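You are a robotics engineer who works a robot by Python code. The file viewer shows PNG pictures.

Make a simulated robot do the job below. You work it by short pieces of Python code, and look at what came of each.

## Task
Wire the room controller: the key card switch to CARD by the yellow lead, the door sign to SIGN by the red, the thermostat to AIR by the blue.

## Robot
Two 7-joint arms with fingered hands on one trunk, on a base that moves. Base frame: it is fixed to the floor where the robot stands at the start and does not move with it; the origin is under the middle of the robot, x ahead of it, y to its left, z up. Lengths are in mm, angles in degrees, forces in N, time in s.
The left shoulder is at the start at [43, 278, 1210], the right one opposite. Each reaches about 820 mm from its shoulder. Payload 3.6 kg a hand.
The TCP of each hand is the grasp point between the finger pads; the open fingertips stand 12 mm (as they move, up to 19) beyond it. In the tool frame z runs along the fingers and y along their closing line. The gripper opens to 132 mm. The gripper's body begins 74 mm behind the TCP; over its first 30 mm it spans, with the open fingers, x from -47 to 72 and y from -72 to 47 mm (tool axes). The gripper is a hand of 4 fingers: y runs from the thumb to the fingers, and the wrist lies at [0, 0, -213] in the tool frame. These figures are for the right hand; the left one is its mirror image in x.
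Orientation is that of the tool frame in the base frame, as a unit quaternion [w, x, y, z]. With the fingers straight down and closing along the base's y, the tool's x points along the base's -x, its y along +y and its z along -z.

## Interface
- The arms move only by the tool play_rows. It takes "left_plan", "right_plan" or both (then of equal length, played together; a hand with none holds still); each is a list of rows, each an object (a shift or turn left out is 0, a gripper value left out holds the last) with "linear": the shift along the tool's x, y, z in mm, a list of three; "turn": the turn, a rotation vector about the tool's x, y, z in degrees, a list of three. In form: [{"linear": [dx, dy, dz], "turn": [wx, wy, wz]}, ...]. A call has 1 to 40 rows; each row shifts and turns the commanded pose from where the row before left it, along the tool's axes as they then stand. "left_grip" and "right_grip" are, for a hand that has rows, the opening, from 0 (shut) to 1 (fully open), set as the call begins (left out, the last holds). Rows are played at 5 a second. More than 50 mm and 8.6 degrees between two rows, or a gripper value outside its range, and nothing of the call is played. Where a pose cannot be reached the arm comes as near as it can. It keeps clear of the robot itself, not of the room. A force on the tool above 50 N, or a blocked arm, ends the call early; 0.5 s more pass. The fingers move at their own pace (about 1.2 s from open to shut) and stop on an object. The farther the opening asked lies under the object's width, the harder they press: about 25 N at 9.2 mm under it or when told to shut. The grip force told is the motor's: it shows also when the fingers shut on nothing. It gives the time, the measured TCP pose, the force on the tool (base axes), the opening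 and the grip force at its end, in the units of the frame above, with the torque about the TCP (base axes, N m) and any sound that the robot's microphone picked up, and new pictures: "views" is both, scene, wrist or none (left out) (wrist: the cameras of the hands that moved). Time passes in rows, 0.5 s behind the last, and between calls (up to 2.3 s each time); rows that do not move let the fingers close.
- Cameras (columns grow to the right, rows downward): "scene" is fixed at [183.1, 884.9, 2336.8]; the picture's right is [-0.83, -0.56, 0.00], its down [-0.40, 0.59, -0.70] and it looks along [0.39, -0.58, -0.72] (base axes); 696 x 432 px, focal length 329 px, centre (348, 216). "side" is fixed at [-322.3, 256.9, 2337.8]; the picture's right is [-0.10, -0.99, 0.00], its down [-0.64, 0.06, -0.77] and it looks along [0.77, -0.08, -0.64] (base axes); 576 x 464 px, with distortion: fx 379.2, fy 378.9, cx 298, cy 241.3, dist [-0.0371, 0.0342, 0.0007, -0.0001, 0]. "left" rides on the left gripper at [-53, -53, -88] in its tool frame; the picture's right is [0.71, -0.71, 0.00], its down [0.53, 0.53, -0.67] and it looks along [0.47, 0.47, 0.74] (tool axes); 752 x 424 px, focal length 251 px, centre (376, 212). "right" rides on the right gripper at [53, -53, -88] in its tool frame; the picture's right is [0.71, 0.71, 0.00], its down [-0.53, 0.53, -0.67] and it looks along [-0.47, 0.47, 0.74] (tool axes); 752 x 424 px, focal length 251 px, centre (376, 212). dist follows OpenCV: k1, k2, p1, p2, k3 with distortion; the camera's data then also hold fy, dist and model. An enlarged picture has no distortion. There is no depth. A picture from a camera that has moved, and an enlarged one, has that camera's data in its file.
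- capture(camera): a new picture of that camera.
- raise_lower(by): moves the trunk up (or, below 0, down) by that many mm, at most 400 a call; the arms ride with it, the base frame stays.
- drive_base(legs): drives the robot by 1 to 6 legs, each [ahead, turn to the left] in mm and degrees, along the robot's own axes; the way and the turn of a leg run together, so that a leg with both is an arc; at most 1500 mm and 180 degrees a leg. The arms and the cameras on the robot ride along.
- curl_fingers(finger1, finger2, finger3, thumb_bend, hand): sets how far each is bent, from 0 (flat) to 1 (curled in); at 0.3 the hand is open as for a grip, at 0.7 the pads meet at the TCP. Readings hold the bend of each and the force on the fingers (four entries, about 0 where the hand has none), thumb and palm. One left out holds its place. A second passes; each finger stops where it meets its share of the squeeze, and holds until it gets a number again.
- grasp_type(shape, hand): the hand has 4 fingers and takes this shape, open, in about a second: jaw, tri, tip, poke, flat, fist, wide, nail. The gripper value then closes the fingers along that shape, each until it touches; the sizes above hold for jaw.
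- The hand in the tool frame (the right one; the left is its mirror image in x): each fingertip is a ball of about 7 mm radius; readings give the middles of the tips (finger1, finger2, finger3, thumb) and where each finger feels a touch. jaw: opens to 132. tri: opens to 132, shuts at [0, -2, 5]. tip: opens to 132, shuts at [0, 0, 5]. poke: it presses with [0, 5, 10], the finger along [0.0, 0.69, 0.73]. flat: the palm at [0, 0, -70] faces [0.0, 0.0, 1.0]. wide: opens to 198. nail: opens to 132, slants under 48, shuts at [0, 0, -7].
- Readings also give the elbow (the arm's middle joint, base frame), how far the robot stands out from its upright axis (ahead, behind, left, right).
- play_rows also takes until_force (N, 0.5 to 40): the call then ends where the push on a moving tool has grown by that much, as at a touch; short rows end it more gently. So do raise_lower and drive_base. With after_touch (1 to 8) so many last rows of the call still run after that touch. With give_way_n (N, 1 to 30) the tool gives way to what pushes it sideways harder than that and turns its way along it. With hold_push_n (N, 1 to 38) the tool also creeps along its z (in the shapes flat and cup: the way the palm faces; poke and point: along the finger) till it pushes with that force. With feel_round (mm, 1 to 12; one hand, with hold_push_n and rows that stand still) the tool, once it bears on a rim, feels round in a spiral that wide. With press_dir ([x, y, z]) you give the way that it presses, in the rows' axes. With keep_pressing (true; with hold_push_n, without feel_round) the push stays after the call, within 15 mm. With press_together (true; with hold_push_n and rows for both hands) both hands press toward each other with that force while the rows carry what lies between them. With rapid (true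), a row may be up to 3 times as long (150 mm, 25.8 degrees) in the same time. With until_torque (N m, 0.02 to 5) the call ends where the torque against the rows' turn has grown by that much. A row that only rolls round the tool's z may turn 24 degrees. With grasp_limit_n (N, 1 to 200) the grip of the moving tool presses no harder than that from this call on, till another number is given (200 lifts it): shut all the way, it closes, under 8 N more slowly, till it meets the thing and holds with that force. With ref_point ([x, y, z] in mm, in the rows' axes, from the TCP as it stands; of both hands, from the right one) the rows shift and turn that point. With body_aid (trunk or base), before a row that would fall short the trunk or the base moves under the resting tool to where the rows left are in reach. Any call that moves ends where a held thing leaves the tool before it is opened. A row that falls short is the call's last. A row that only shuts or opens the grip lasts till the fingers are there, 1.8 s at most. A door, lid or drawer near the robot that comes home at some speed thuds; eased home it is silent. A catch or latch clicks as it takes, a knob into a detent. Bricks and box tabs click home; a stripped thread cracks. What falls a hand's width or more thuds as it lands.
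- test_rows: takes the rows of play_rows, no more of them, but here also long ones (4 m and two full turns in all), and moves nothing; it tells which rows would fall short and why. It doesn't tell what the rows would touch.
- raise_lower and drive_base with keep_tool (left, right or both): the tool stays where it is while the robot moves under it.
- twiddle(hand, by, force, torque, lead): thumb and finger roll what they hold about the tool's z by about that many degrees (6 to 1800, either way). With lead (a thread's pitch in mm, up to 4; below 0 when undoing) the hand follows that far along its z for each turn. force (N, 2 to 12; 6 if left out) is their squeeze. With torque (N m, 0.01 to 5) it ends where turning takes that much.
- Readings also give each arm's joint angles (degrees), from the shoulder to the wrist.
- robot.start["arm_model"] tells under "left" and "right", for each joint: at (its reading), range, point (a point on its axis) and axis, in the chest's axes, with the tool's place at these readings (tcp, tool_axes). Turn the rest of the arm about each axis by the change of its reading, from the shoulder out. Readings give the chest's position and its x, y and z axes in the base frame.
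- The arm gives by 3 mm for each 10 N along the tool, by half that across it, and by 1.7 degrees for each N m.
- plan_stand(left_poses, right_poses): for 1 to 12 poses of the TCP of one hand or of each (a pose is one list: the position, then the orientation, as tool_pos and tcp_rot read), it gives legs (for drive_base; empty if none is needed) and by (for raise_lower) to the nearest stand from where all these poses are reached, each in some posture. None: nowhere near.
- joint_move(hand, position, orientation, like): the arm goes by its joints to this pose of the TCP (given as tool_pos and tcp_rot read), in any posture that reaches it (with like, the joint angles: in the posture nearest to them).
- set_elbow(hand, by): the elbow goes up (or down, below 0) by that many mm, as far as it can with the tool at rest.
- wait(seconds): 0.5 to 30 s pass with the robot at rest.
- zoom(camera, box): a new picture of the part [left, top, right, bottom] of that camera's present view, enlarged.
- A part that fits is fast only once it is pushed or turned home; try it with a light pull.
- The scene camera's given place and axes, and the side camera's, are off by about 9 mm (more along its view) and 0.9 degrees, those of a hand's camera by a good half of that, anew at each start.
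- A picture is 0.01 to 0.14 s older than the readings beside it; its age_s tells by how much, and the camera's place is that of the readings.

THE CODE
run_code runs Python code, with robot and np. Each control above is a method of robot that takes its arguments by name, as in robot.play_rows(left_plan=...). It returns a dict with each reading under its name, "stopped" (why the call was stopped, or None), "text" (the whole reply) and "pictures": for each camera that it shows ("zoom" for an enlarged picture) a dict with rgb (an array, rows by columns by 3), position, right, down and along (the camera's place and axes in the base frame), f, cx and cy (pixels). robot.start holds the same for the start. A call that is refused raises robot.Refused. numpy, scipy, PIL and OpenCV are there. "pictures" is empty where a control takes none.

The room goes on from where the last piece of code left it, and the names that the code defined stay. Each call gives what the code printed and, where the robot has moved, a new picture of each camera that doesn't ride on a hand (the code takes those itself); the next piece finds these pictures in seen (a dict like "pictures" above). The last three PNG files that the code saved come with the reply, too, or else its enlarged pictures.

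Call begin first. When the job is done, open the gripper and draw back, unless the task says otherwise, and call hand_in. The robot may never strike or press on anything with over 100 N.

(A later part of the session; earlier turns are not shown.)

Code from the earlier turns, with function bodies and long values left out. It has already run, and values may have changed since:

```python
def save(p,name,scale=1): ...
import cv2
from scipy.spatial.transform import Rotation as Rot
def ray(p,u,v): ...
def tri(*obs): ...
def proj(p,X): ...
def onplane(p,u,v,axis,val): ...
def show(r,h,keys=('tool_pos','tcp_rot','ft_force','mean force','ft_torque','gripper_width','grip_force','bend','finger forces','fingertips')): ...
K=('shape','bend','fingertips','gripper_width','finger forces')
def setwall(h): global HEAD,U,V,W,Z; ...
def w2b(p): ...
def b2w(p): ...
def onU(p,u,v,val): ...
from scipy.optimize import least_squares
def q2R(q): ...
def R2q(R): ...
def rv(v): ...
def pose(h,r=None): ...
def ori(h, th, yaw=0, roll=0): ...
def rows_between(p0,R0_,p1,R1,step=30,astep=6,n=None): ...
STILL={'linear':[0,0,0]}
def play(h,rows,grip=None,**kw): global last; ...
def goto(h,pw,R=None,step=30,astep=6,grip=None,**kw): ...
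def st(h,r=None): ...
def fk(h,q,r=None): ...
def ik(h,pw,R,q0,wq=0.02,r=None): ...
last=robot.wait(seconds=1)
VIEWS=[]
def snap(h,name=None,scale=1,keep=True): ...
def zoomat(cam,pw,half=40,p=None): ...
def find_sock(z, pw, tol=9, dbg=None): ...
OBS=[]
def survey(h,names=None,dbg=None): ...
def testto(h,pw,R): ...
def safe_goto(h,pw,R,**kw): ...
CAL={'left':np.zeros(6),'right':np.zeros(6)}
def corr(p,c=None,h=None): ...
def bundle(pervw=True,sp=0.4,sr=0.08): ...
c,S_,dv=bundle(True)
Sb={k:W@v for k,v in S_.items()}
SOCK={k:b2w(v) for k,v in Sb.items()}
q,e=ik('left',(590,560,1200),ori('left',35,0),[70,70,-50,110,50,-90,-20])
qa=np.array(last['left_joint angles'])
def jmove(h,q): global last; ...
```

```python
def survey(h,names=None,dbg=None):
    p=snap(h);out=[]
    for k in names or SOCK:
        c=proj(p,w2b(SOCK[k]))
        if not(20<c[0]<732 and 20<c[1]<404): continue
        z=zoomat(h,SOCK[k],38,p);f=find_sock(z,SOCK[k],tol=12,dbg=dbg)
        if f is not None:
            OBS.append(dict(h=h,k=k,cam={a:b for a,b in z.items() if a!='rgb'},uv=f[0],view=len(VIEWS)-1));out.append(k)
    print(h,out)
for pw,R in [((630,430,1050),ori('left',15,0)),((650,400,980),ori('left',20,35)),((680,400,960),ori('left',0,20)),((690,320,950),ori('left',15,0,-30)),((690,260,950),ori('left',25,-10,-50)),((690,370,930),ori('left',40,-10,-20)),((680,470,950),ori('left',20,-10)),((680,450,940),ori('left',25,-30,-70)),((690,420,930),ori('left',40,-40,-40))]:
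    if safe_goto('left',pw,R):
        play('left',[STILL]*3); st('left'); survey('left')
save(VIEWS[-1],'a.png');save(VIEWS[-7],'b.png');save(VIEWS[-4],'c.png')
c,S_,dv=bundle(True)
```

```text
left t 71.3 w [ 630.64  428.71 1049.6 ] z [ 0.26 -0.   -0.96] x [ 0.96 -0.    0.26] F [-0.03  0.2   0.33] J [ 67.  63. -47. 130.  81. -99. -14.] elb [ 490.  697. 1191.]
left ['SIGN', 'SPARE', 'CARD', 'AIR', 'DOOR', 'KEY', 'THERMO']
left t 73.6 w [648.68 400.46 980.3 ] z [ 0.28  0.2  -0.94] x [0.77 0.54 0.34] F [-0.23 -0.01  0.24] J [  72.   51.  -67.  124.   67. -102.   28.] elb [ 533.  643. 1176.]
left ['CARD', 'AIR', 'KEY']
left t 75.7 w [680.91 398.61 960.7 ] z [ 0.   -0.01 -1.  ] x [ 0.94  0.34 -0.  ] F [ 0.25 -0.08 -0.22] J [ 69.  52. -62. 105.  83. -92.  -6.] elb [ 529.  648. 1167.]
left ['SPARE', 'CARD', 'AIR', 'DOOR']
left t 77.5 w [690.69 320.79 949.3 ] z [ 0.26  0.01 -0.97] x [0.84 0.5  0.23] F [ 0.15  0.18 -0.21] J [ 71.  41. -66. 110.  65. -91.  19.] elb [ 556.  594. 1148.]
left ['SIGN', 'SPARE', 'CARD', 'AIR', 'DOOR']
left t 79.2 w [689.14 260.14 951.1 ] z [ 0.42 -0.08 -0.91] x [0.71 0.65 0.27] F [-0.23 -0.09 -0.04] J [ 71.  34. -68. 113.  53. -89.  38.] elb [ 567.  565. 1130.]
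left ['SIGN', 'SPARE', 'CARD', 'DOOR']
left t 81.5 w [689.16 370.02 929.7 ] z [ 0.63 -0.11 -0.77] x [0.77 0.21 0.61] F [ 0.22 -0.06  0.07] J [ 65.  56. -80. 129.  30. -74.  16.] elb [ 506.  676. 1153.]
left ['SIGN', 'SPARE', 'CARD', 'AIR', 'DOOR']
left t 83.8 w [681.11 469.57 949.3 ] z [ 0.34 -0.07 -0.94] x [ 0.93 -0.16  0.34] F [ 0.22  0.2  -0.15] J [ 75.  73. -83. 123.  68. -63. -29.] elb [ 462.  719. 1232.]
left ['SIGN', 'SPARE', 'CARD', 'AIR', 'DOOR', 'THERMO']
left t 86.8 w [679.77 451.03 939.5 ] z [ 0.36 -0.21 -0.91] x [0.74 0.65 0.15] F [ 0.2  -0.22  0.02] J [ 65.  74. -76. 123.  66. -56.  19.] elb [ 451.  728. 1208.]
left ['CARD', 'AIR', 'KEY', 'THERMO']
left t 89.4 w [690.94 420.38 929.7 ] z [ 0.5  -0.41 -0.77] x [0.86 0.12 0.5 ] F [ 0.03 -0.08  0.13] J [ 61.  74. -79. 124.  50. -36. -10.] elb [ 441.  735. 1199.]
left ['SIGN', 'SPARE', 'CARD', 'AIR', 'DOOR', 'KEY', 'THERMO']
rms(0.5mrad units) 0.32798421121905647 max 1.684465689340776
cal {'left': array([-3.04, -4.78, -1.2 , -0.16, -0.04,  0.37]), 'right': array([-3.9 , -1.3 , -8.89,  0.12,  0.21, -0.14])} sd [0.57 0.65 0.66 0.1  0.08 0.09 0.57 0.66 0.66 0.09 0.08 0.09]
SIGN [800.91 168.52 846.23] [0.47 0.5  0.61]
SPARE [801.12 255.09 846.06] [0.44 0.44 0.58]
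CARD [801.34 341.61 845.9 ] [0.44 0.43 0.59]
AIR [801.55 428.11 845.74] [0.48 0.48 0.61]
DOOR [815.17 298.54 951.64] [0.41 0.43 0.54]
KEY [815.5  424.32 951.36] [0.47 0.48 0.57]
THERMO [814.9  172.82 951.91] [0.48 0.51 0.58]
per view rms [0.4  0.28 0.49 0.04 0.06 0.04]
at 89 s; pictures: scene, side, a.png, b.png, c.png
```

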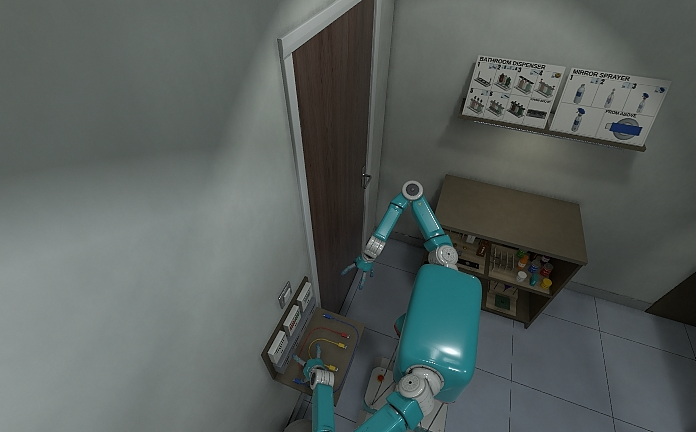

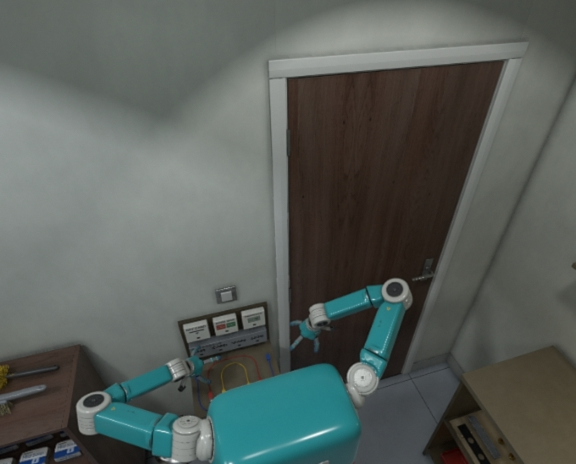

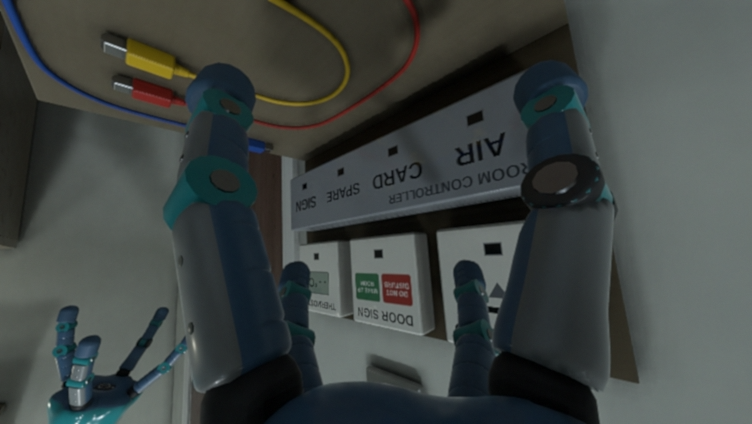

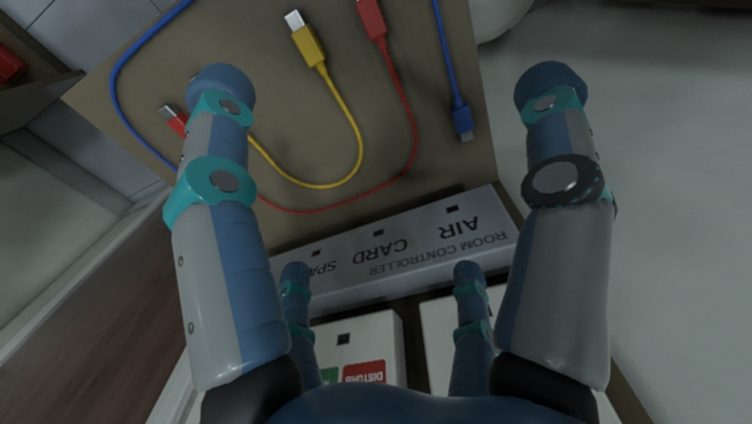

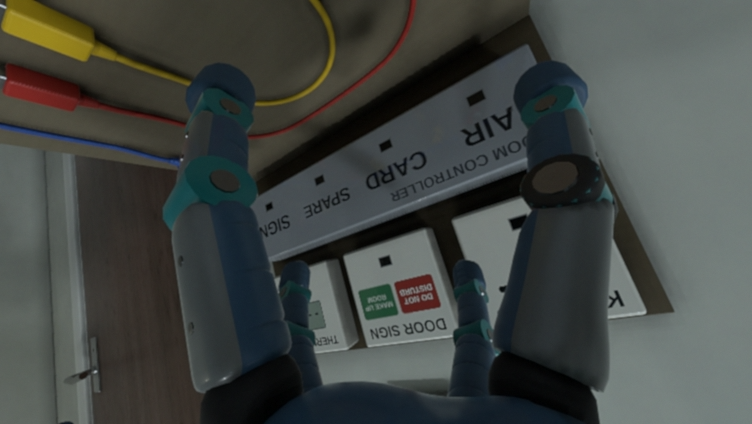

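```python
CAL.update(c); Sb={k:W@v for k,v in S_.items()}; setwall(12.06); SOCK={k:b2w(v) for k,v in Sb.items()}; print(SOCK)
def zat(h,pw,half=40):
    p=corr(snap(h,keep=False)); return corr(zoomat(h,pw,half,p))
def ortho(p,origin,ex,ey,hx,hy,S=4):
    gx=(np.arange(2*hx*S)+0.5)/S-hx;gy=(np.arange(2*hy*S)+0.5)/S-hy
    X,Y=np.meshgrid(gx,gy);P=np.array(origin,float)+X[...,None]*np.array(ex,float)+Y[...,None]*np.array(ey,float)
    D=P@W.T-p['position'];dep=np.maximum(D@p['along'],1e-3)
    mx=(p['cx']+p['f']*(D@p['right'])/dep-0.5).astype(np.float32);my=(p['cy']+p['f']*(D@p['down'])/dep-0.5).astype(np.float32)
    return cv2.remap(p['rgb'],mx,my,cv2.INTER_CUBIC)
def bright(im,g=0.7): return (255*(im/255.)**g).astype(np.uint8)
YL=(630,358,808)
z1=zat('left',YL,36)
safe_goto('left',(650,390,930),ori('left',0,30)); play('left',[STILL]*3); z2=zat('left',YL,36)
safe_goto('left',(630,350,920),ori('left',0,120)); play('left',[STILL]*3); z3=zat('left',YL,36); st('left')
for z,n in ((z1,'a'),(z2,'b'),(z3,'c')): save(bright(z['rgb']),n+'.png',1.5)
```

```text
{'SIGN': array([800.5 , 170.48, 846.23]), 'SPARE': array([800.49, 257.05, 846.06]), 'CARD': array([800.5 , 343.57, 845.9 ]), 'AIR': array([800.5 , 430.07, 845.74]), 'DOOR': array([814.44, 300.53, 951.64]), 'KEY': array([814.46, 426.31, 951.36]), 'THERMO': array([814.48, 174.81, 951.91])}
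left t 96.4 w [630.43 350.92 919.8 ] z [-0. -0. -1.] x [-0.51  0.86  0.  ] F [ 0.2  -0.12 -0.04] J [ 76.  48. -79. 112.  82. -81. 109.] elb [ 548.  622. 1183.]
at 96 s; pictures: scene, side, a.png, b.png, c.png
```

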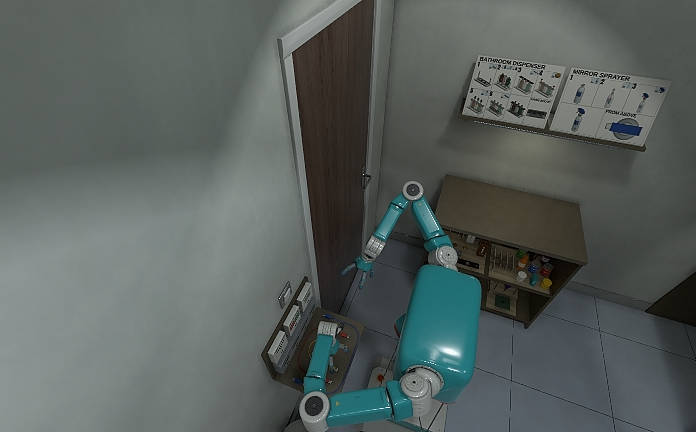

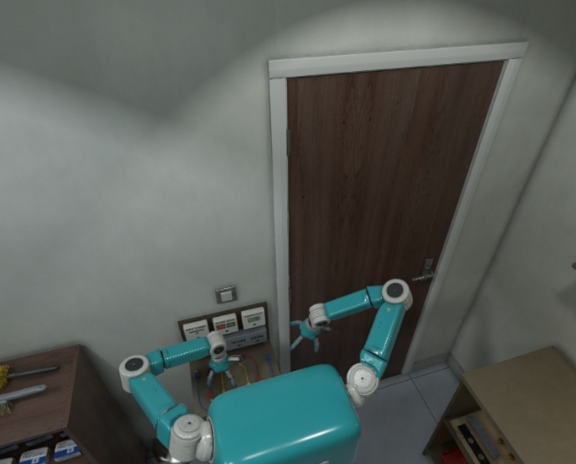

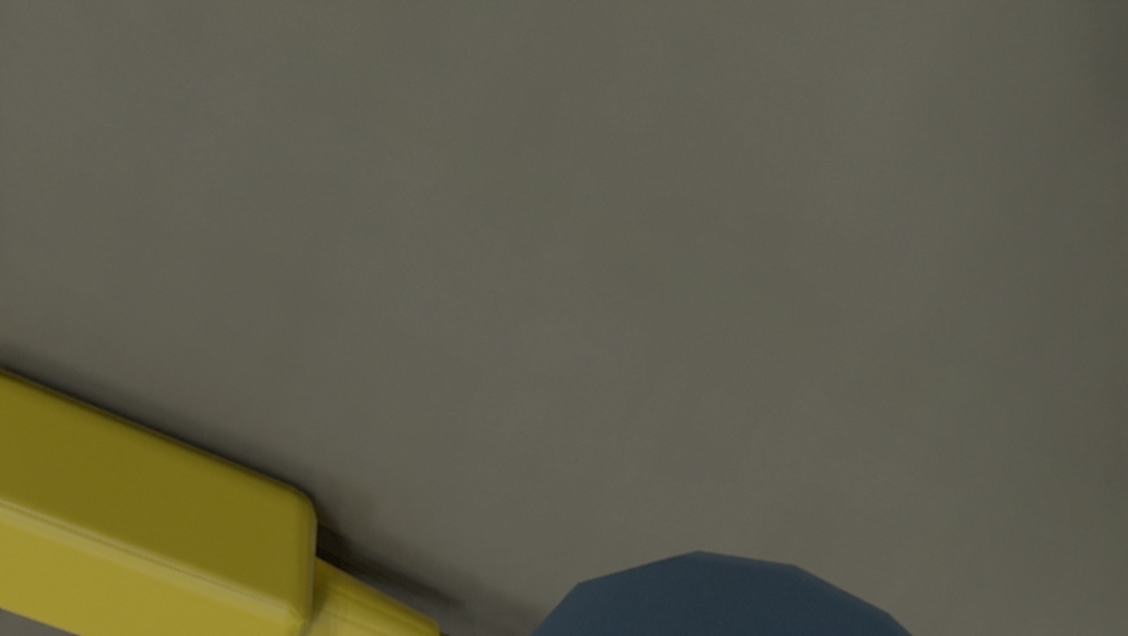

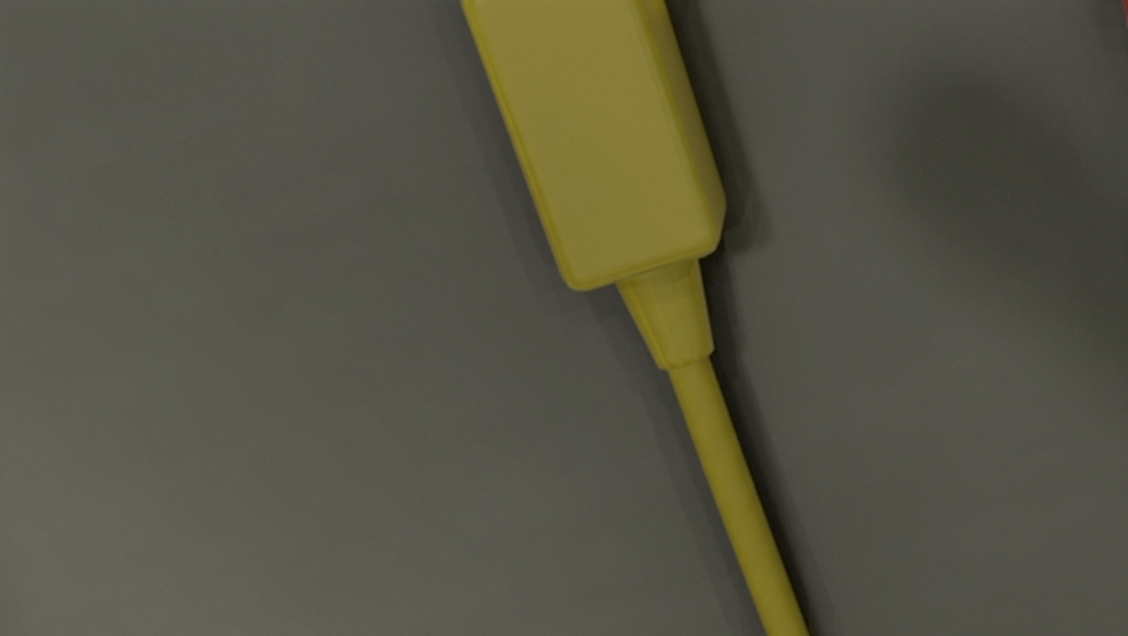

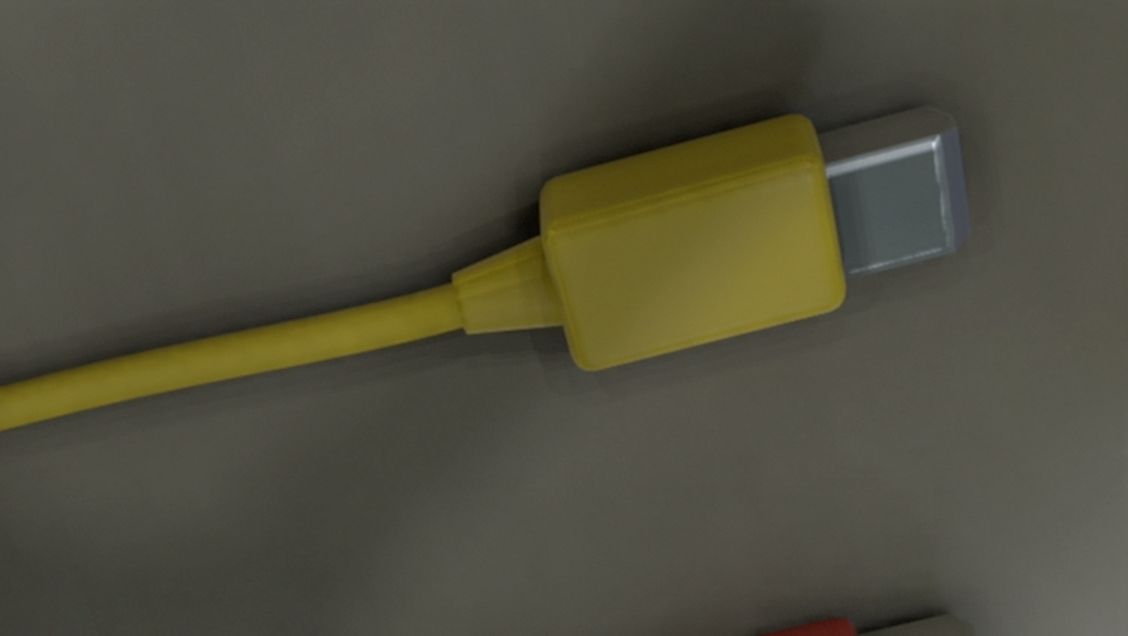

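```python
def T(*obs,s=1.5):
    x,e=tri(*[(p,u/s,v/s) for p,u,v in obs]);return b2w(x),e
print('relief',T((z2,690,362),(z3,460,303)))
print('rear top A',T((z2,574,286),(z3,586,366)))
print('rear top B',T((z2,710,243),(z3,550,238),(z1,303,618)))
def cmask(im,col):
    f=im.astype(np.float32);r_,g_,b_=f[...,0],f[...,1],f[...,2];s_=r_+g_+b_+15
    if col=='y': return (np.minimum(r_,g_)-b_)/s_/0.28
    if col=='r': return (r_-np.maximum(g_,b_))/s_/0.36
    if col=='b': return (b_-1.15*g_)/s_/0.26
ims=[]
for z in (z1,z2,z3): ims.append(bright(ortho(z,(628,358,810),(0,-1,0),(-1,0,0),20,40,8)))
save(np.hstack(ims),'a.png')
```

```text
relief (array([642.62, 362.84, 785.43]), [0.8, 0.8])
rear top A (array([627.74, 360.58, 810.65]), [1.2, 1.2])
rear top B (array([622.51, 355.14, 838.71]), [22.6, 17.0, 12.3])
at 96 s; pictures: a.png
```

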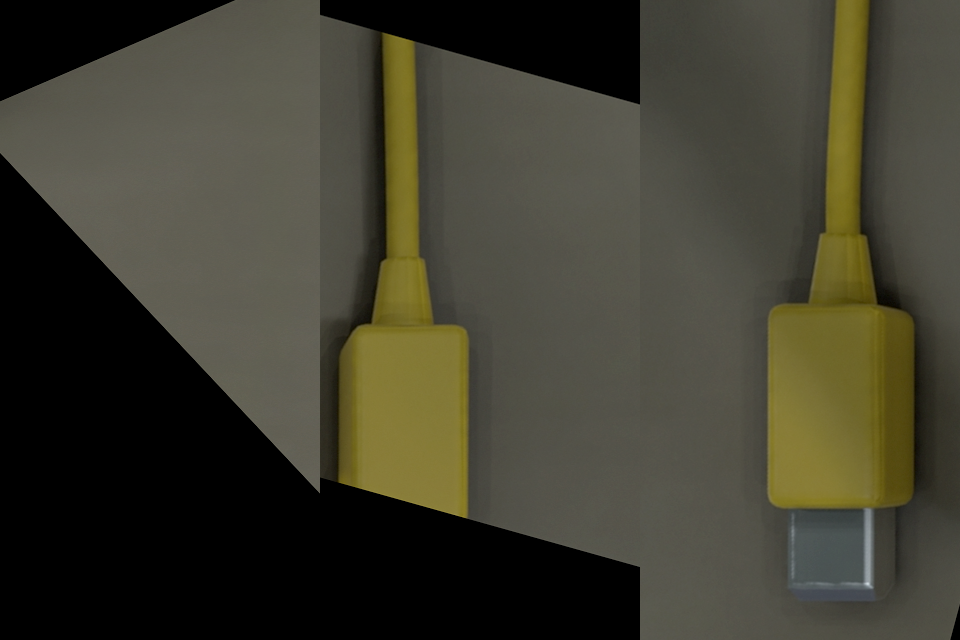

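```python
from scipy.spatial import ConvexHull
from scipy.ndimage import map_coordinates
DIM=dict(L=28.,W=16.,H=12.,r=1.5,tl=12.,tw=12.,th=8.,rl=9.5,r1=4.6,r2=3.1)
_d=np.array([[np.cos(a)*np.cos(b),np.sin(a)*np.cos(b),np.sin(b)] for a in np.radians([0,30,60,90]) for b in np.radians([0,30,60,90])])
SG=np.array([[i,j,k] for i in(-1,1) for j in(-1,1) for k in(-1,1)])
def rbox(c,s_,r): return np.concatenate([np.array(c)+g*(np.array(s_)/2-r)+g*_d*r for g in SG])
def parts(D=None):
    D=D or DIM;a=np.linspace(0,2*np.pi,16,endpoint=False)
    ring=lambda x,r:np.c_[np.full(16,x),r*np.cos(a),r*np.sin(a)]
    return dict(body=rbox([0,0,0],[D['L'],D['W'],D['H']],D['r']),tip=rbox([D['L']/2+D['tl']/2-0.5,0,0],[D['tl']+1,D['tw'],D['th']],0.8),rel=np.r_[ring(-D['L']/2,D['r1']),ring(-D['L']/2-D['rl'],D['r2'])])
def projN(p,Pw):
    Dd=Pw@W.T-p['position'];dep=Dd@p['along'];return np.c_[p['cx']+p['f']*(Dd@p['right'])/dep,p['cy']+p['f']*(Dd@p['down'])/dep]
def PR(yaw,pitch=0,roll=0): return rv([0,0,yaw])@rv([0,-pitch,0])@rv([roll,0,0])   # pitch>0: tip up
def ypr(R): 
    e=Rot.from_matrix(R).as_euler('ZYX',degrees=True);return np.array([e[0],-e[1],e[2]])
def hulls(p,c,R,D=None):
    out={}
    for k,P in parts(D).items():
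        uv=projN(p,P@R.T+c);out[k]=uv[ConvexHull(uv).vertices]
    return out
def inside(poly,pt,m=0): return cv2.pointPolygonTest(poly.astype(np.float32),(float(pt[0]),float(pt[1])),True)>-m
def edgepts(p,c,R,col,rng,D=None):
    if '_m'+col not in p: p['_m'+col]=cv2.GaussianBlur(cmask(p['rgb'],col),(0,0),1.2)
    M=p['_m'+col];Hs=hulls(p,c,R,D);out=[];ppm=p['f']/((W@c-p['position'])@p['along']);Hh,Ww=M.shape
    for k in ('body','rel'):
        poly=Hs[k]
        for i in range(len(poly)):
            a,b=poly[i],poly[(i+1)%len(poly)];l=np.linalg.norm(b-a)
            if l<2.0*ppm: continue
            t=(b-a)/l;n=np.array([t[1],-t[0]])
            for s_ in np.arange(0.5*ppm,l,0.8*ppm):
                x=a+t*s_
                if not(5<x[0]<Ww-5 and 5<x[1]<Hh-5): continue
                if any(inside(Hs[o],x,0.5*ppm) for o in Hs if o!=k and not(k=='body' and o=='tip')): continue
                if k=='body' and inside(Hs['tip'],x,0.3*ppm) and (b2w(p['position'])-c)@R[:,0]>(D or DIM)['L']/2: continue
                ts=np.arange(-rng*ppm-4,rng*ppm+4,0.5);xy=x+ts[:,None]*n
                v=map_coordinates(M,[xy[:,1]-.5,xy[:,0]-.5],order=1,mode='nearest')
                g=v[:-12]-v[12:];j=np.argmax(g*np.exp(-(ts[6:-6]/(2*rng*ppm))**2))
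                if g[j]<0.3 or v[j]<0.5 or v[j+12]>0.55: continue
                mid=(v[j]+v[j+12])/2;jj=j+np.argmax(v[j:j+13]<mid);tt=ts[jj-1]+0.5*(v[jj-1]-mid)/(v[jj-1]-v[jj]+1e-9)
                out.append((k,x+tt*n,n))
    return out,ppm
def fitplug(ps,c,R,col,free=(),prior=(20,20,20,20,20,20),rngs=(4,2.5,1.5,1,0.7),verbose=True):
    c0=np.array(c,float);R0_=R.copy();x=np.zeros(6+len(free));D0=dict(DIM)
    def un(x):
        D=dict(D0)
        for i,k in enumerate(free): D[k]+=x[6+i]
        return c0+x[:3],R0_@rv(x[3:6]),D
    for rng in rngs:
        c,R,D=un(x);E=[edgepts(p,c,R,col,rng,D) for p in ps]
        def f(x):
            c,R,D=un(x);pp=parts(D);res=[]
            for p,(e,ppm) in zip(ps,E):
                for k in ('body','rel'):
                    ee=[a for a in e if a[0]==k]
                    if not ee: continue
                    uv=projN(p,pp[k]@R.T+c);N=np.array([a[2] for a in ee]);X=np.array([a[1] for a in ee])
                    # support distance along the present normal of the nearest hull edge
                    poly=uv[ConvexHull(uv).vertices];t=np.roll(poly,-1,0)-poly;t/=np.linalg.norm(t,axis=1)[:,None]+1e-9;n=np.c_[t[:,1],-t[:,0]]
                    res+=list(((X@n.T)-(poly*n).sum(1)).max(1)/ppm/0.25*(1 if k=='body' else 0.6))
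            return np.r_[res,x[:6]/np.array(prior),x[6:]/3]
        s_=least_squares(f,x,loss='cauchy',f_scale=max(1,rng),diff_step=None,x_scale=1.0);x=s_.x
    c,R,D=un(x);sd=np.sqrt(np.diag(np.linalg.inv(s_.jac.T@s_.jac+1e-6*np.eye(len(x)))))
    if verbose: print('plug c',c,'ypr',ypr(R),'n',[len(e[0]) for e in E],'med res mm',round(np.median(np.abs(s_.fun))*.25,2),'sd',sd[:6],{k:round(D[k],2) for k in free})
    return c,R,D
def overlay(p,c,R,D=None,g=0.7,extra=()):
    im=bright(p['rgb'],g).copy()
    for k,poly in hulls(p,c,R,D).items(): cv2.polylines(im,[np.round((poly-.5)*16).astype(np.int32)],True,(0,255,0) if k!='tip' else (255,0,255),1,cv2.LINE_AA,4)
    for P in extra: cv2.polylines(im,[np.round((projN(p,np.array(P,float))-.5)*16).astype(np.int32)],True,(0,255,255),1,cv2.LINE_AA,4)
    return im
c,R,D=fitplug([z1,z2,z3],(619,362.5,785.4),PR(180),'y',free=('L','W','H','r1','r2'))
save(np.vstack([overlay(z,c,R,D) for z in (z1,z2,z3)]),'a.png')
```

```text
plug c [617.77 362.9  784.94] ypr [179.81  -0.06   1.34] n [0, 81, 115] med res mm 0.03 sd [0.06 0.03 0.12 2.21 0.52 0.18] {'L': np.float64(28.32), 'W': np.float64(16.82), 'H': np.float64(11.67), 'r1': np.float64(4.6), 'r2': np.float64(3.2)}
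at 96 s; pictures: a.png
```

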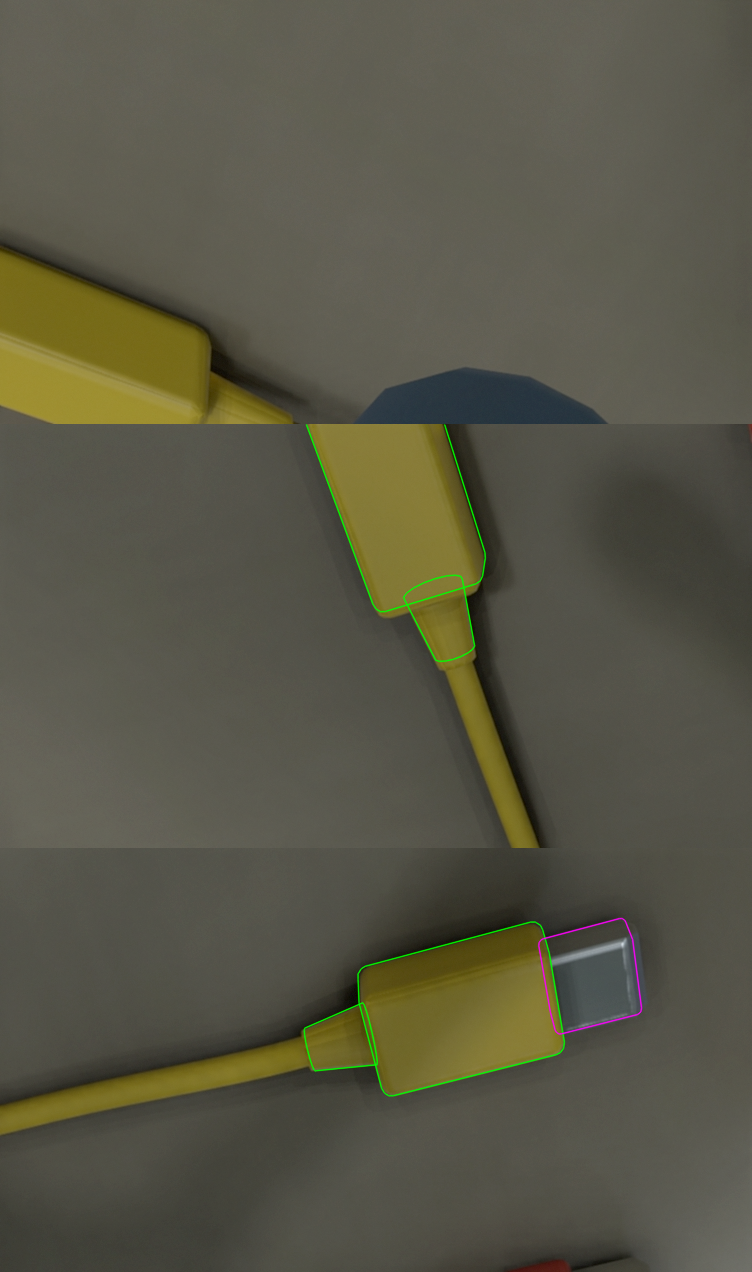

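```python
DIM.update(L=28.3,W=16.8,H=11.8,tl=13.0,rl=9.8); SHELF=779.0
def curl(h,n=1,**kw):
    global last
    for i in range(n): last=robot.curl_fingers(hand=h,**kw)
    return last
def tuck(h):
    curl(h,3,finger1=1.0,finger2=0.3,thumb_bend=0.3,finger3=0.3); curl(h,3,finger3=0.9); curl(h,2,finger2=0.55,thumb_bend=0.55); show(last,h,K)
def camT(h):
    s_=1 if h=='right' else -1
    al=np.array([-0.473*s_,0.473,0.743]);rt=np.array([0.7071,0.7071*s_,0]);al/=np.linalg.norm(al);M=np.c_[rt,np.cross(al,rt),al]
    return np.array([53.*s_,-53,-88])+M@CAL[h][:3],M@rv(CAL[h][3:])
def look(h,Tw,d,dist,zpref=(0,0,-1),up=0):
    # tool pose whose camera looks along d at Tw; the target shows 'up' degrees above the picture's centre
    d=np.array(d,float);d/=np.linalg.norm(d);cp,M=camT(h);a=M@rv([up,0,0])@np.array([0,0,1.])
    Rw=Rot.align_vectors([d,np.array(zpref,float)],[a,[0,0,1.]],weights=[1e6,1])[0].as_matrix()
    return np.array(Tw)-d*dist-Rw@cp,W@Rw
BOX={'shelf':((555,105,760),(860,500,779)),'ctrl':((800.5,125,815),(860,475,900)),'dev':((814.4,120,925),(860,480,1025)),'board':((838,105,779),(860,500,1045)),'wall':((850,-2000,0),(900,2000,3000)),'frame':((835,-10,0),(900,90,2100)),'switch':((835,230,1090),(860,340,1200)),'cab':((500,855,0),(860,1700,1080))}
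def handpts(h,pw,R,tucked=False):
    s_=1 if h=='right' else -1
    L=[((0,0,-95),50),((0,0,-150),42),((0,0,-213),58),(camT(h)[0]+np.array([5*s_,-5,-8]),22)]
    for dx,dy in((1,0),(-1,0),(0,1),(0,-1)):
        if tucked: L+=[((dx*33,dy*45,-37),11)]+([((0,dy*22,5),8)] if dy else [])
        else: L+=[((dx*73,dy*73,5),9),((dx*62,dy*62,-40),11)]
    Rw=W.T@R; return [(np.array(pw)+Rw@np.array(p,float),r_) for p,r_ in L]
def clear(h,pw,R,tucked=False,other=None):
    hp=handpts(h,pw,R,tucked);out={}
    for k,(lo,hi) in BOX.items(): out[k]=min(np.linalg.norm(p-np.clip(p,lo,hi))-r_ for p,r_ in hp)
    if other: out['other']=min(np.linalg.norm(p-q)-r_-r2 for p,r_ in hp for q,r2 in other)
    return {k:round(v) for k,v in sorted(out.items(),key=lambda a:a[1])[:3]}
tuck('left')
safe_goto('left',(700,360,900),ori('left',40,0)); st('left')
pw,R=look('right',(680,360,920),(0,1,-0.1),300,(0,0,-1)); print(pw,W.T@R[:,2],clear('right',pw,R,other=handpts('left',(700,360,900),ori('left',40,0),True)))
q,e=ik('right',pw,R,last['right_joint angles']);print(q,e)
```

```text
t 105.7 stopped None
  shape: fingers | bend: [1.0, 0.55, 0.86, 0.55] | fingertips: [[16.8, 0.3, -39.9], [-0.4, 32.0, 5.0], [-11.6, 0.7, -18.2], [0.2, -30.4, 4.8]] | gripper_width: 42.4 | finger forces: [0.0, 0.0, 0.0, 0.0, 0.0, 0.0]
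left t 110.5 w [700.1  360.17 900.8 ] z [ 0.64  0.   -0.76] x [ 0.76 -0.    0.64] F [ 0.29 -0.06  0.6 ] J [  89.   44. -112.  122.   30.  -68.   29.] elb [ 562.  594. 1240.]
[676.55 185.17 935.87] [ 0.    0.67 -0.74] {'ctrl': 64, 'other': 75, 'dev': 77}
[ 76.52  44.6  -86.95 100.47 102.7  -32.87 -74.53] 0.027089050181535245
at 111 s; pictures: scene, side
```

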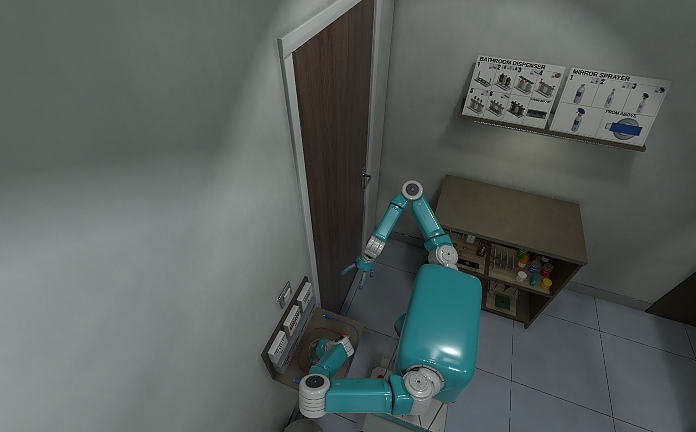

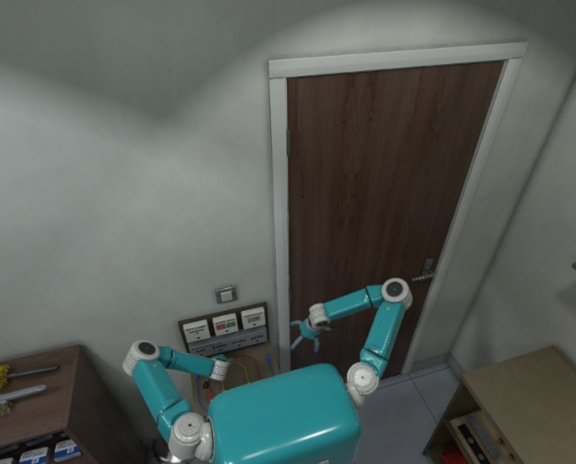

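```python
def pathclear(h,pw,R,tucked=False,other=None):
    p0,R0_=pose(h);p0=b2w(p0);w=Rot.from_matrix(R0_.T@R).as_rotvec(degrees=True);best={}
    for t in np.linspace(0,1,15):
        for k,v in clear(h,p0+(np.array(pw)-p0)*t,R0_@rv(w*t),tucked,other).items(): best[k]=min(best.get(k,1e9),v)
    return dict(sorted(best.items(),key=lambda a:a[1])[:3])
def cur(h,tucked=True):
    p,R=pose(h);return handpts(h,b2w(p),R,tucked)
print(pathclear('right',pw,R,False,cur('left')))
safe_goto('right',pw,R); play('right',[STILL]*3); st('right')
def grid(im,origin,hx,hy,S,step=10,sx=1,sy=-1):
    im=im.copy();Hh,Ww=im.shape[:2];o=im.copy()
    for g in np.arange(np.ceil((origin[0]-hx)/step)*step,origin[0]+hx,step):
        x=int(round((sx*(g-origin[0])+hx)*S));cv2.line(o,(x,0),(x,Hh),(255,255,255),1)
    for g in np.arange(np.ceil((origin[1]-hy)/step)*step,origin[1]+hy,step):
        y=int(round((sy*(g-origin[1])+hy)*S));cv2.line(o,(0,y),(Ww,y),(255,255,255),1)
    im=cv2.addWeighted(im,0.8,o,0.2,0)
    for g in np.arange(np.ceil((origin[0]-hx)/step)*step,origin[0]+hx,step):
        x=int(round((sx*(g-origin[0])+hx)*S));cv2.putText(im,str(int(g)),(x+2,12),0,0.4,(255,255,0),1)
    for g in np.arange(np.ceil((origin[1]-hy)/step)*step,origin[1]+hy,step):
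        y=int(round((sy*(g-origin[1])+hy)*S));cv2.putText(im,str(int(g)),(2,y-2),0,0.4,(255,255,0),1)
    return im
pl,Rl=pose('left');pl=b2w(pl)
z=zat('right',pl+[-25,0,25],70); p=corr(snap('right','b.png'))
save(grid(bright(ortho(z,pl+[-25,0,25],(1,0,0),(0,0,-1),70,60,7)),(-25,25),70,60,7),'a.png')
save(grid(bright(ortho(p,pl+[-80,0,100],(1,0,0),(0,0,-1),160,160,2)),(-80,100),160,160,2,20),'c.png')
```

```text
{'ctrl': 64, 'other': 75, 'dev': 77}
right t 113.5 w [674.74 184.49 932.8 ] z [ 0.    0.67 -0.74] x [-0.71 -0.52 -0.47] F [ 0.21 -0.07  0.06] J [ 80.  45. -91. 101. 105. -30. -75.] elb [ 571. -209. 1197.]
at 114 s; pictures: scene, side, b.png, a.png, c.png
```

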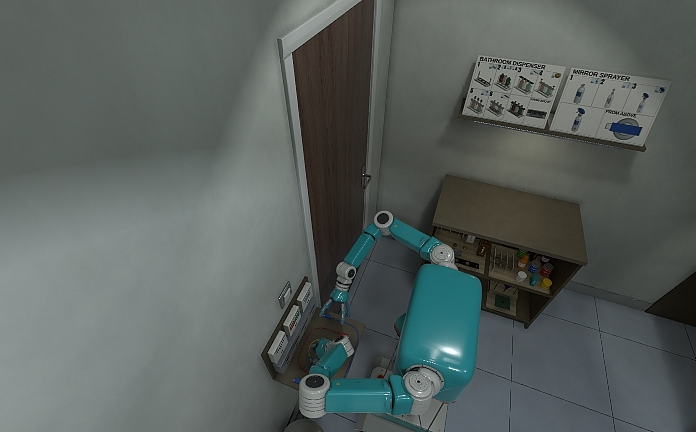

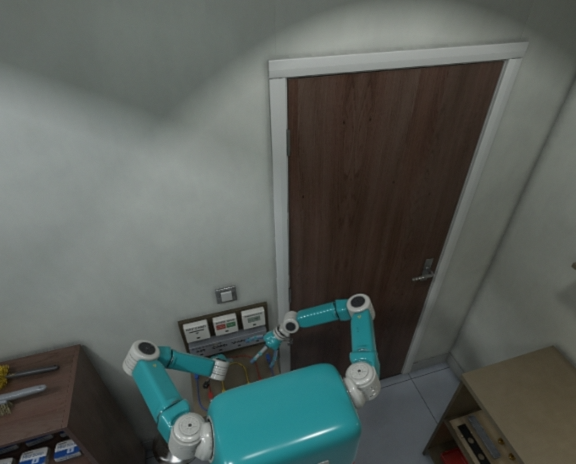

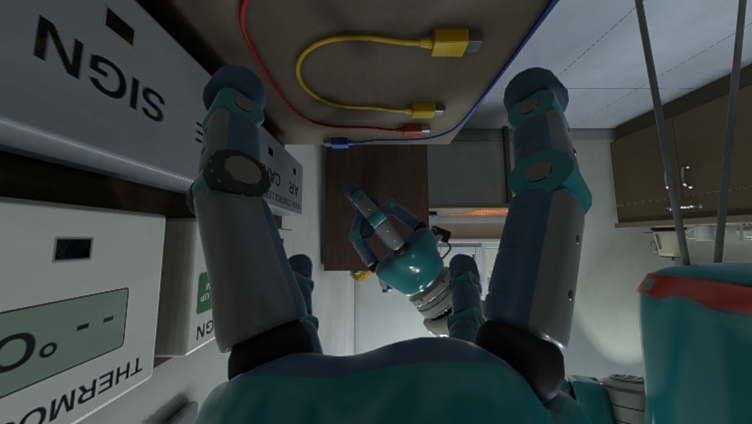

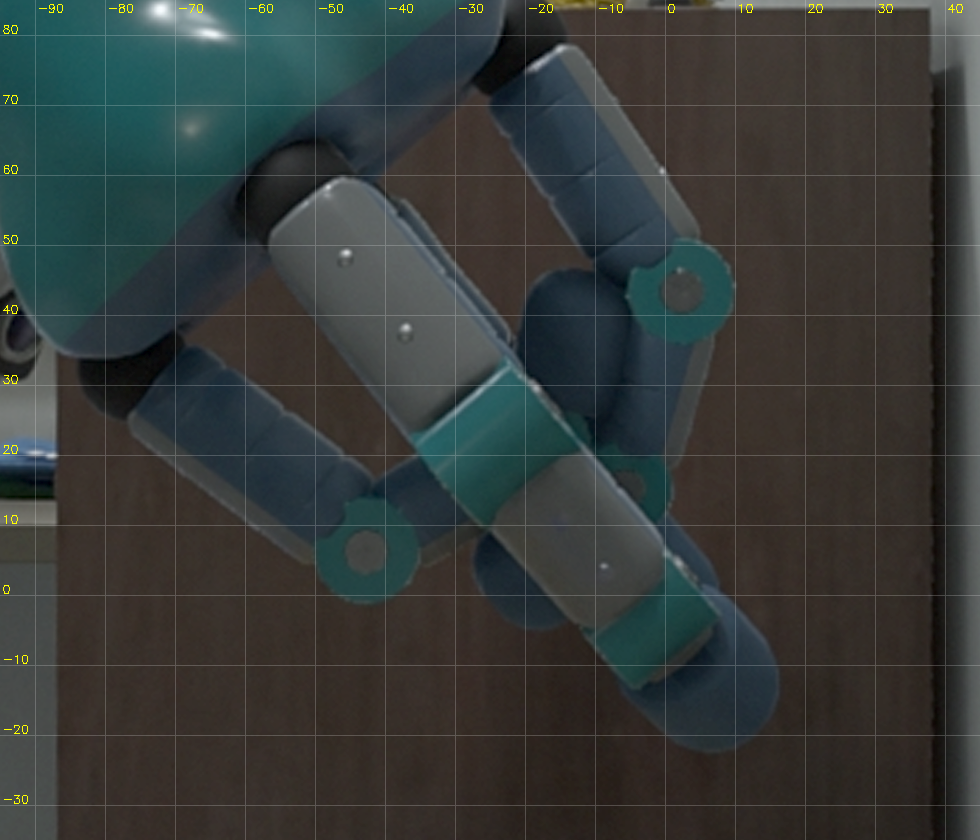

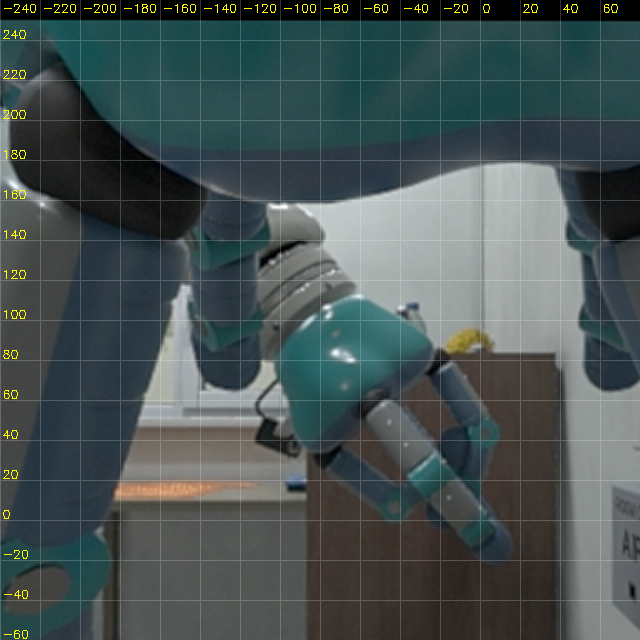

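```python
curl('left',2,finger3=0.95); curl('left',2,finger2=0.61,thumb_bend=0.61); show(last,'left',K)
PIN=np.array([0,0,4.7])
def tcp_for(pinw,R): return np.array(pinw,float)-W.T@R@PIN
pw,R=look('right',(650,363,830),(0.1,0.9,-0.4),330,(0,0,-1)); print(pw,pathclear('right',pw,R,False,cur('left')))
safe_goto('right',pw,R); st('right')
for pin,R in [((650,363,900),ori('left',10,60)),((630,363,890),ori('left',12,130)),((622.5,363,850),ori('left',28,180))]:
    pw=tcp_for(pin,R); pc=pathclear('left',pw,R,True,cur('right',False)); print(pc)
    if min(pc.values())<10 or not safe_goto('left',pw,R): break
    st('left')
play('left',[STILL]*3)
p=corr(snap('right','a.png',1.5)); p=corr(snap('left','b.png',1.5))
save(robot.zoom(camera='scene',box=[250,290,390,410])['pictures']['zoom'],'c.png',1.5)
```

```text
t 117.4 stopped None
  shape: fingers | bend: [1.0, 0.61, 0.89, 0.62] | fingertips: [[17.0, -0.4, -41.4], [0.1, 22.5, 4.7], [-10.6, -0.3, -22.1], [0.2, -17.7, 3.1]] | gripper_width: 36.2 | finger forces: [0.0, 0.0, 0.0, 0.0, 0.0, 0.1]
[625.74 175.87 911.59] {'ctrl': 64, 'other': 75, 'dev': 77}
right t 118.8 w [624.8  173.79 909.2 ] z [ 0.05  0.41 -0.91] x [-0.77 -0.56 -0.29] F [-0.04  0.31  0.7 ] J [  93.   39. -104.  112.   82.  -36.  -34.] elb [ 588. -163. 1249.]
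{'other': 77, 'ctrl': 89, 'dev': 102}
left t 121.8 w [649.01 364.14 903.5 ] z [ 0.09  0.15 -0.98] x [0.49 0.85 0.17] F [-0.41 -0.01 -1.2 ] J [ 84.  43. -93. 109.  78. -77.  54.] elb [ 565.  592. 1220.]
{'other': 38, 'shelf': 103, 'ctrl': 108}
left t 124.7 w [631.9 359.2 894.6] z [-0.13  0.16 -0.98] x [-0.63  0.75  0.21] F [-0.08  0.12  0.4 ] J [ 81.  41. -90. 101.  90. -82. 115.] elb [ 568.  582. 1201.]
{'other': 25, 'dev': 33, 'ctrl': 54}
left t 127.1 w [624.99 363.74 853.7 ] z [-0.47  0.   -0.88] x [-0.88  0.01  0.47] F [ 0.35 -0.28  0.9 ] J [ 74.  37. -89.  82. 107. -84. 143.] elb [ 564.  579. 1157.]
at 128 s; pictures: scene, side, a.png, b.png, c.png
```

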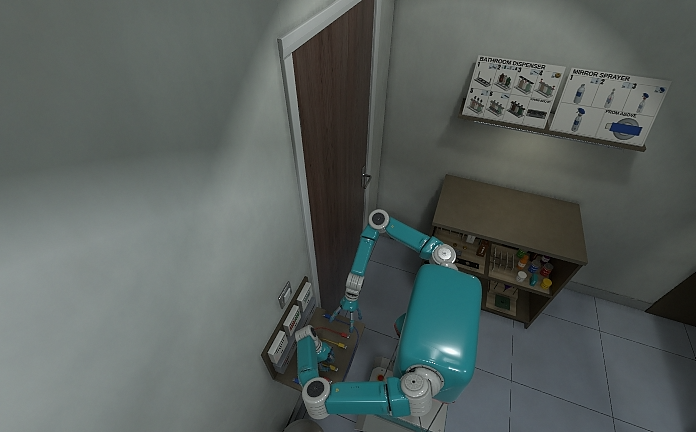

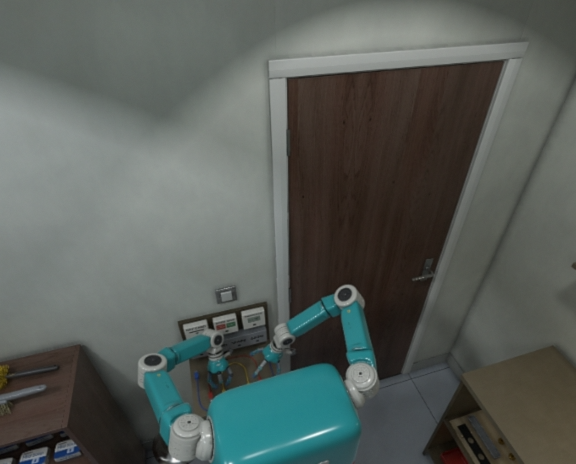

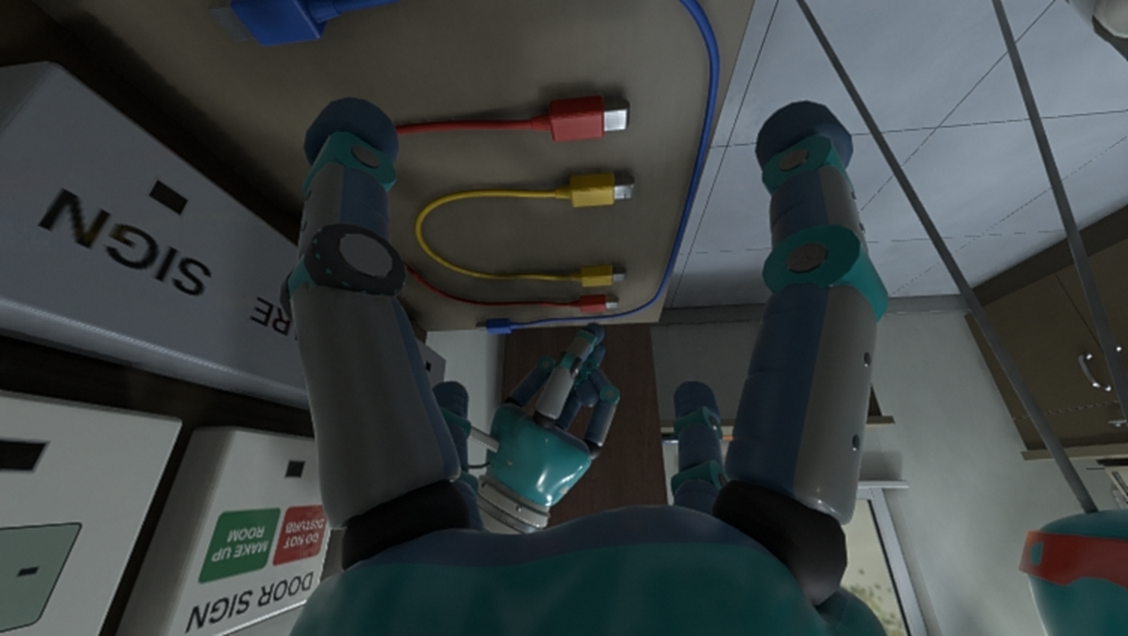

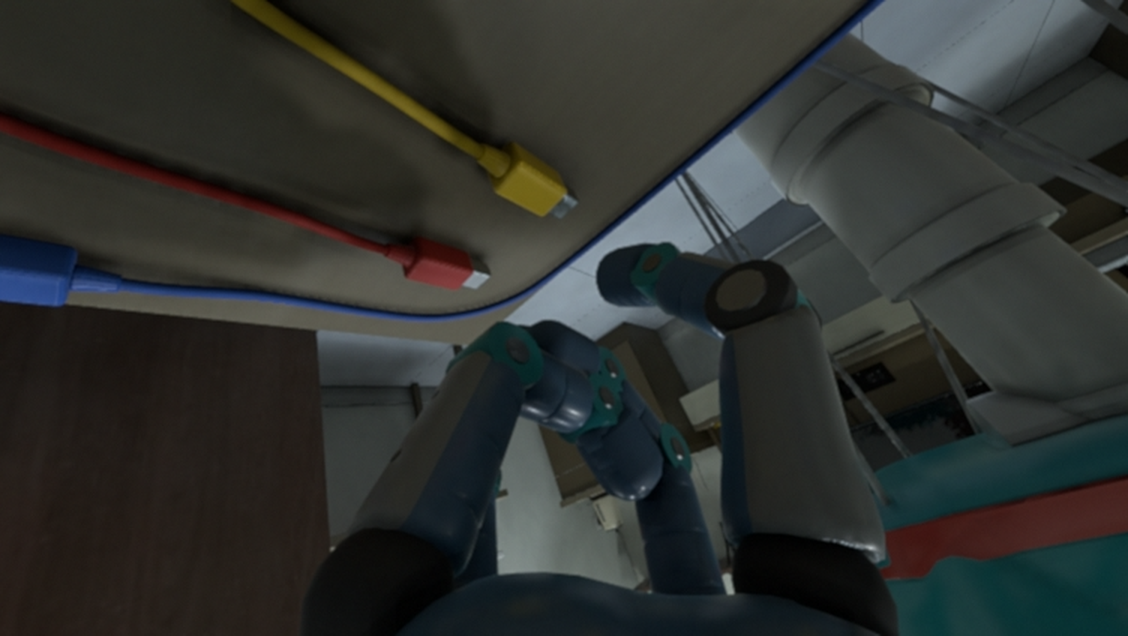

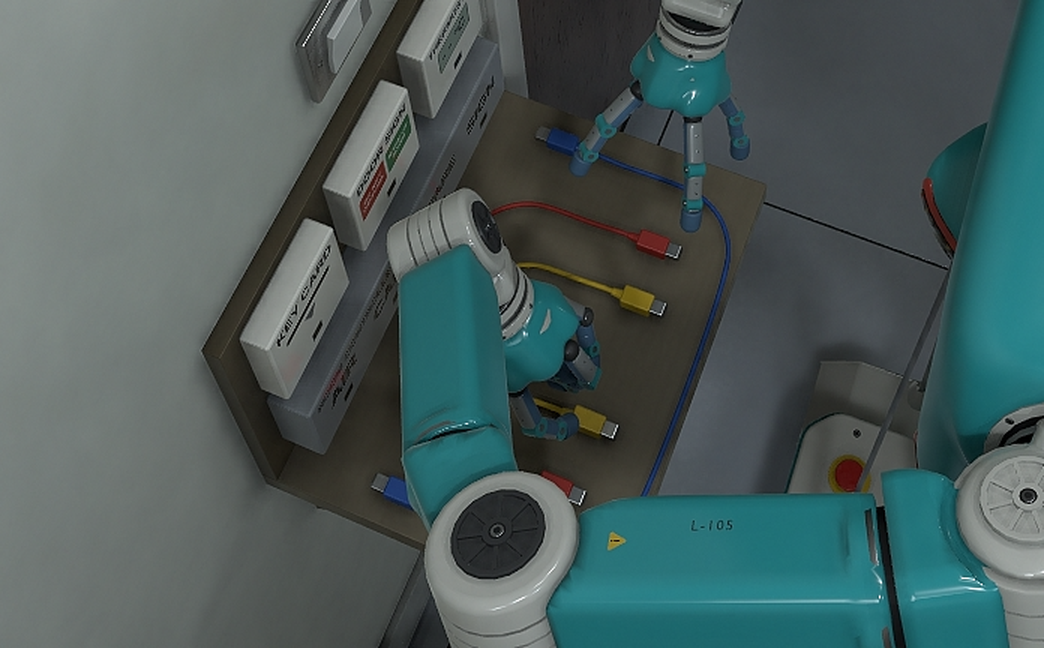

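```python
def measure(c,R,col,hands=('left','right'),name='a.png',halfs=None,prior=(20,20,20,20,20,20),rngs=(4,2.5,1.5,1,0.7),extra=(),fit=True):
    zs=[]
    for h in hands:
        p=corr(snap(h,keep=False));dep=(w2b(c)-p['position'])@p['along']
        zs.append(corr(zoomat(h,np.array(c)+R[:,0]*4,float(np.clip(30*251/dep,36,90)),p)))
    if fit: c,R,_=fitplug(zs,c,R,col,prior=prior,rngs=rngs)
    global ZS; ZS=zs
    if name: save(np.vstack([overlay(z,c,R,extra=extra) for z in zs]),name,1.3)
    return c,R
cY,RY=measure((617.8,362.9,784.9),PR(180),'y')
R=ori('left',34,180)
goto('left',tcp_for((622.8,362.9,806),R),R,step=10,astep=2); play('left',[STILL]*3); st('left'); show(last,'left',K)
cY,RY=measure(cY,RY,'y',name='b.png')
save(robot.zoom(camera='scene',box=[250,290,390,410])['pictures']['zoom'],'c.png',1.5)
```

```text
plug c [618.54 361.29 787.  ] ypr [178.77  -1.    -9.11] n [93, 111] med res mm 0.09 sd [0.06 0.07 0.07 0.68 0.42 0.35] {}
left t 130.0 w [624.37 364.18 810.5 ] z [-0.56 -0.   -0.83] x [-0.83 -0.    0.56] F [-0.02  0.21  0.15] J [ 70.  30. -90.  68. 109. -87. 135.] elb [ 562.  550. 1119.]
t 130.0 stopped None
  shape: fingers | bend: [1.0, 0.61, 0.89, 0.62] | fingertips: [[17.0, -0.4, -41.4], [0.1, 22.5, 4.7], [-10.6, -0.3, -22.1], [0.2, -17.7, 3.1]] | gripper_width: 36.2 | finger forces: [0.0, 0.0, 0.1, 0.0, 0.1, 0.0]
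plug c [618.52 362.22 786.39] ypr [179.22  -0.19 -10.52] n [78, 84] med res mm 0.09 sd [0.07 0.1  0.09 1.02 0.48 0.42] {}
at 130 s; pictures: scene, side, a.png, b.png, c.png
```

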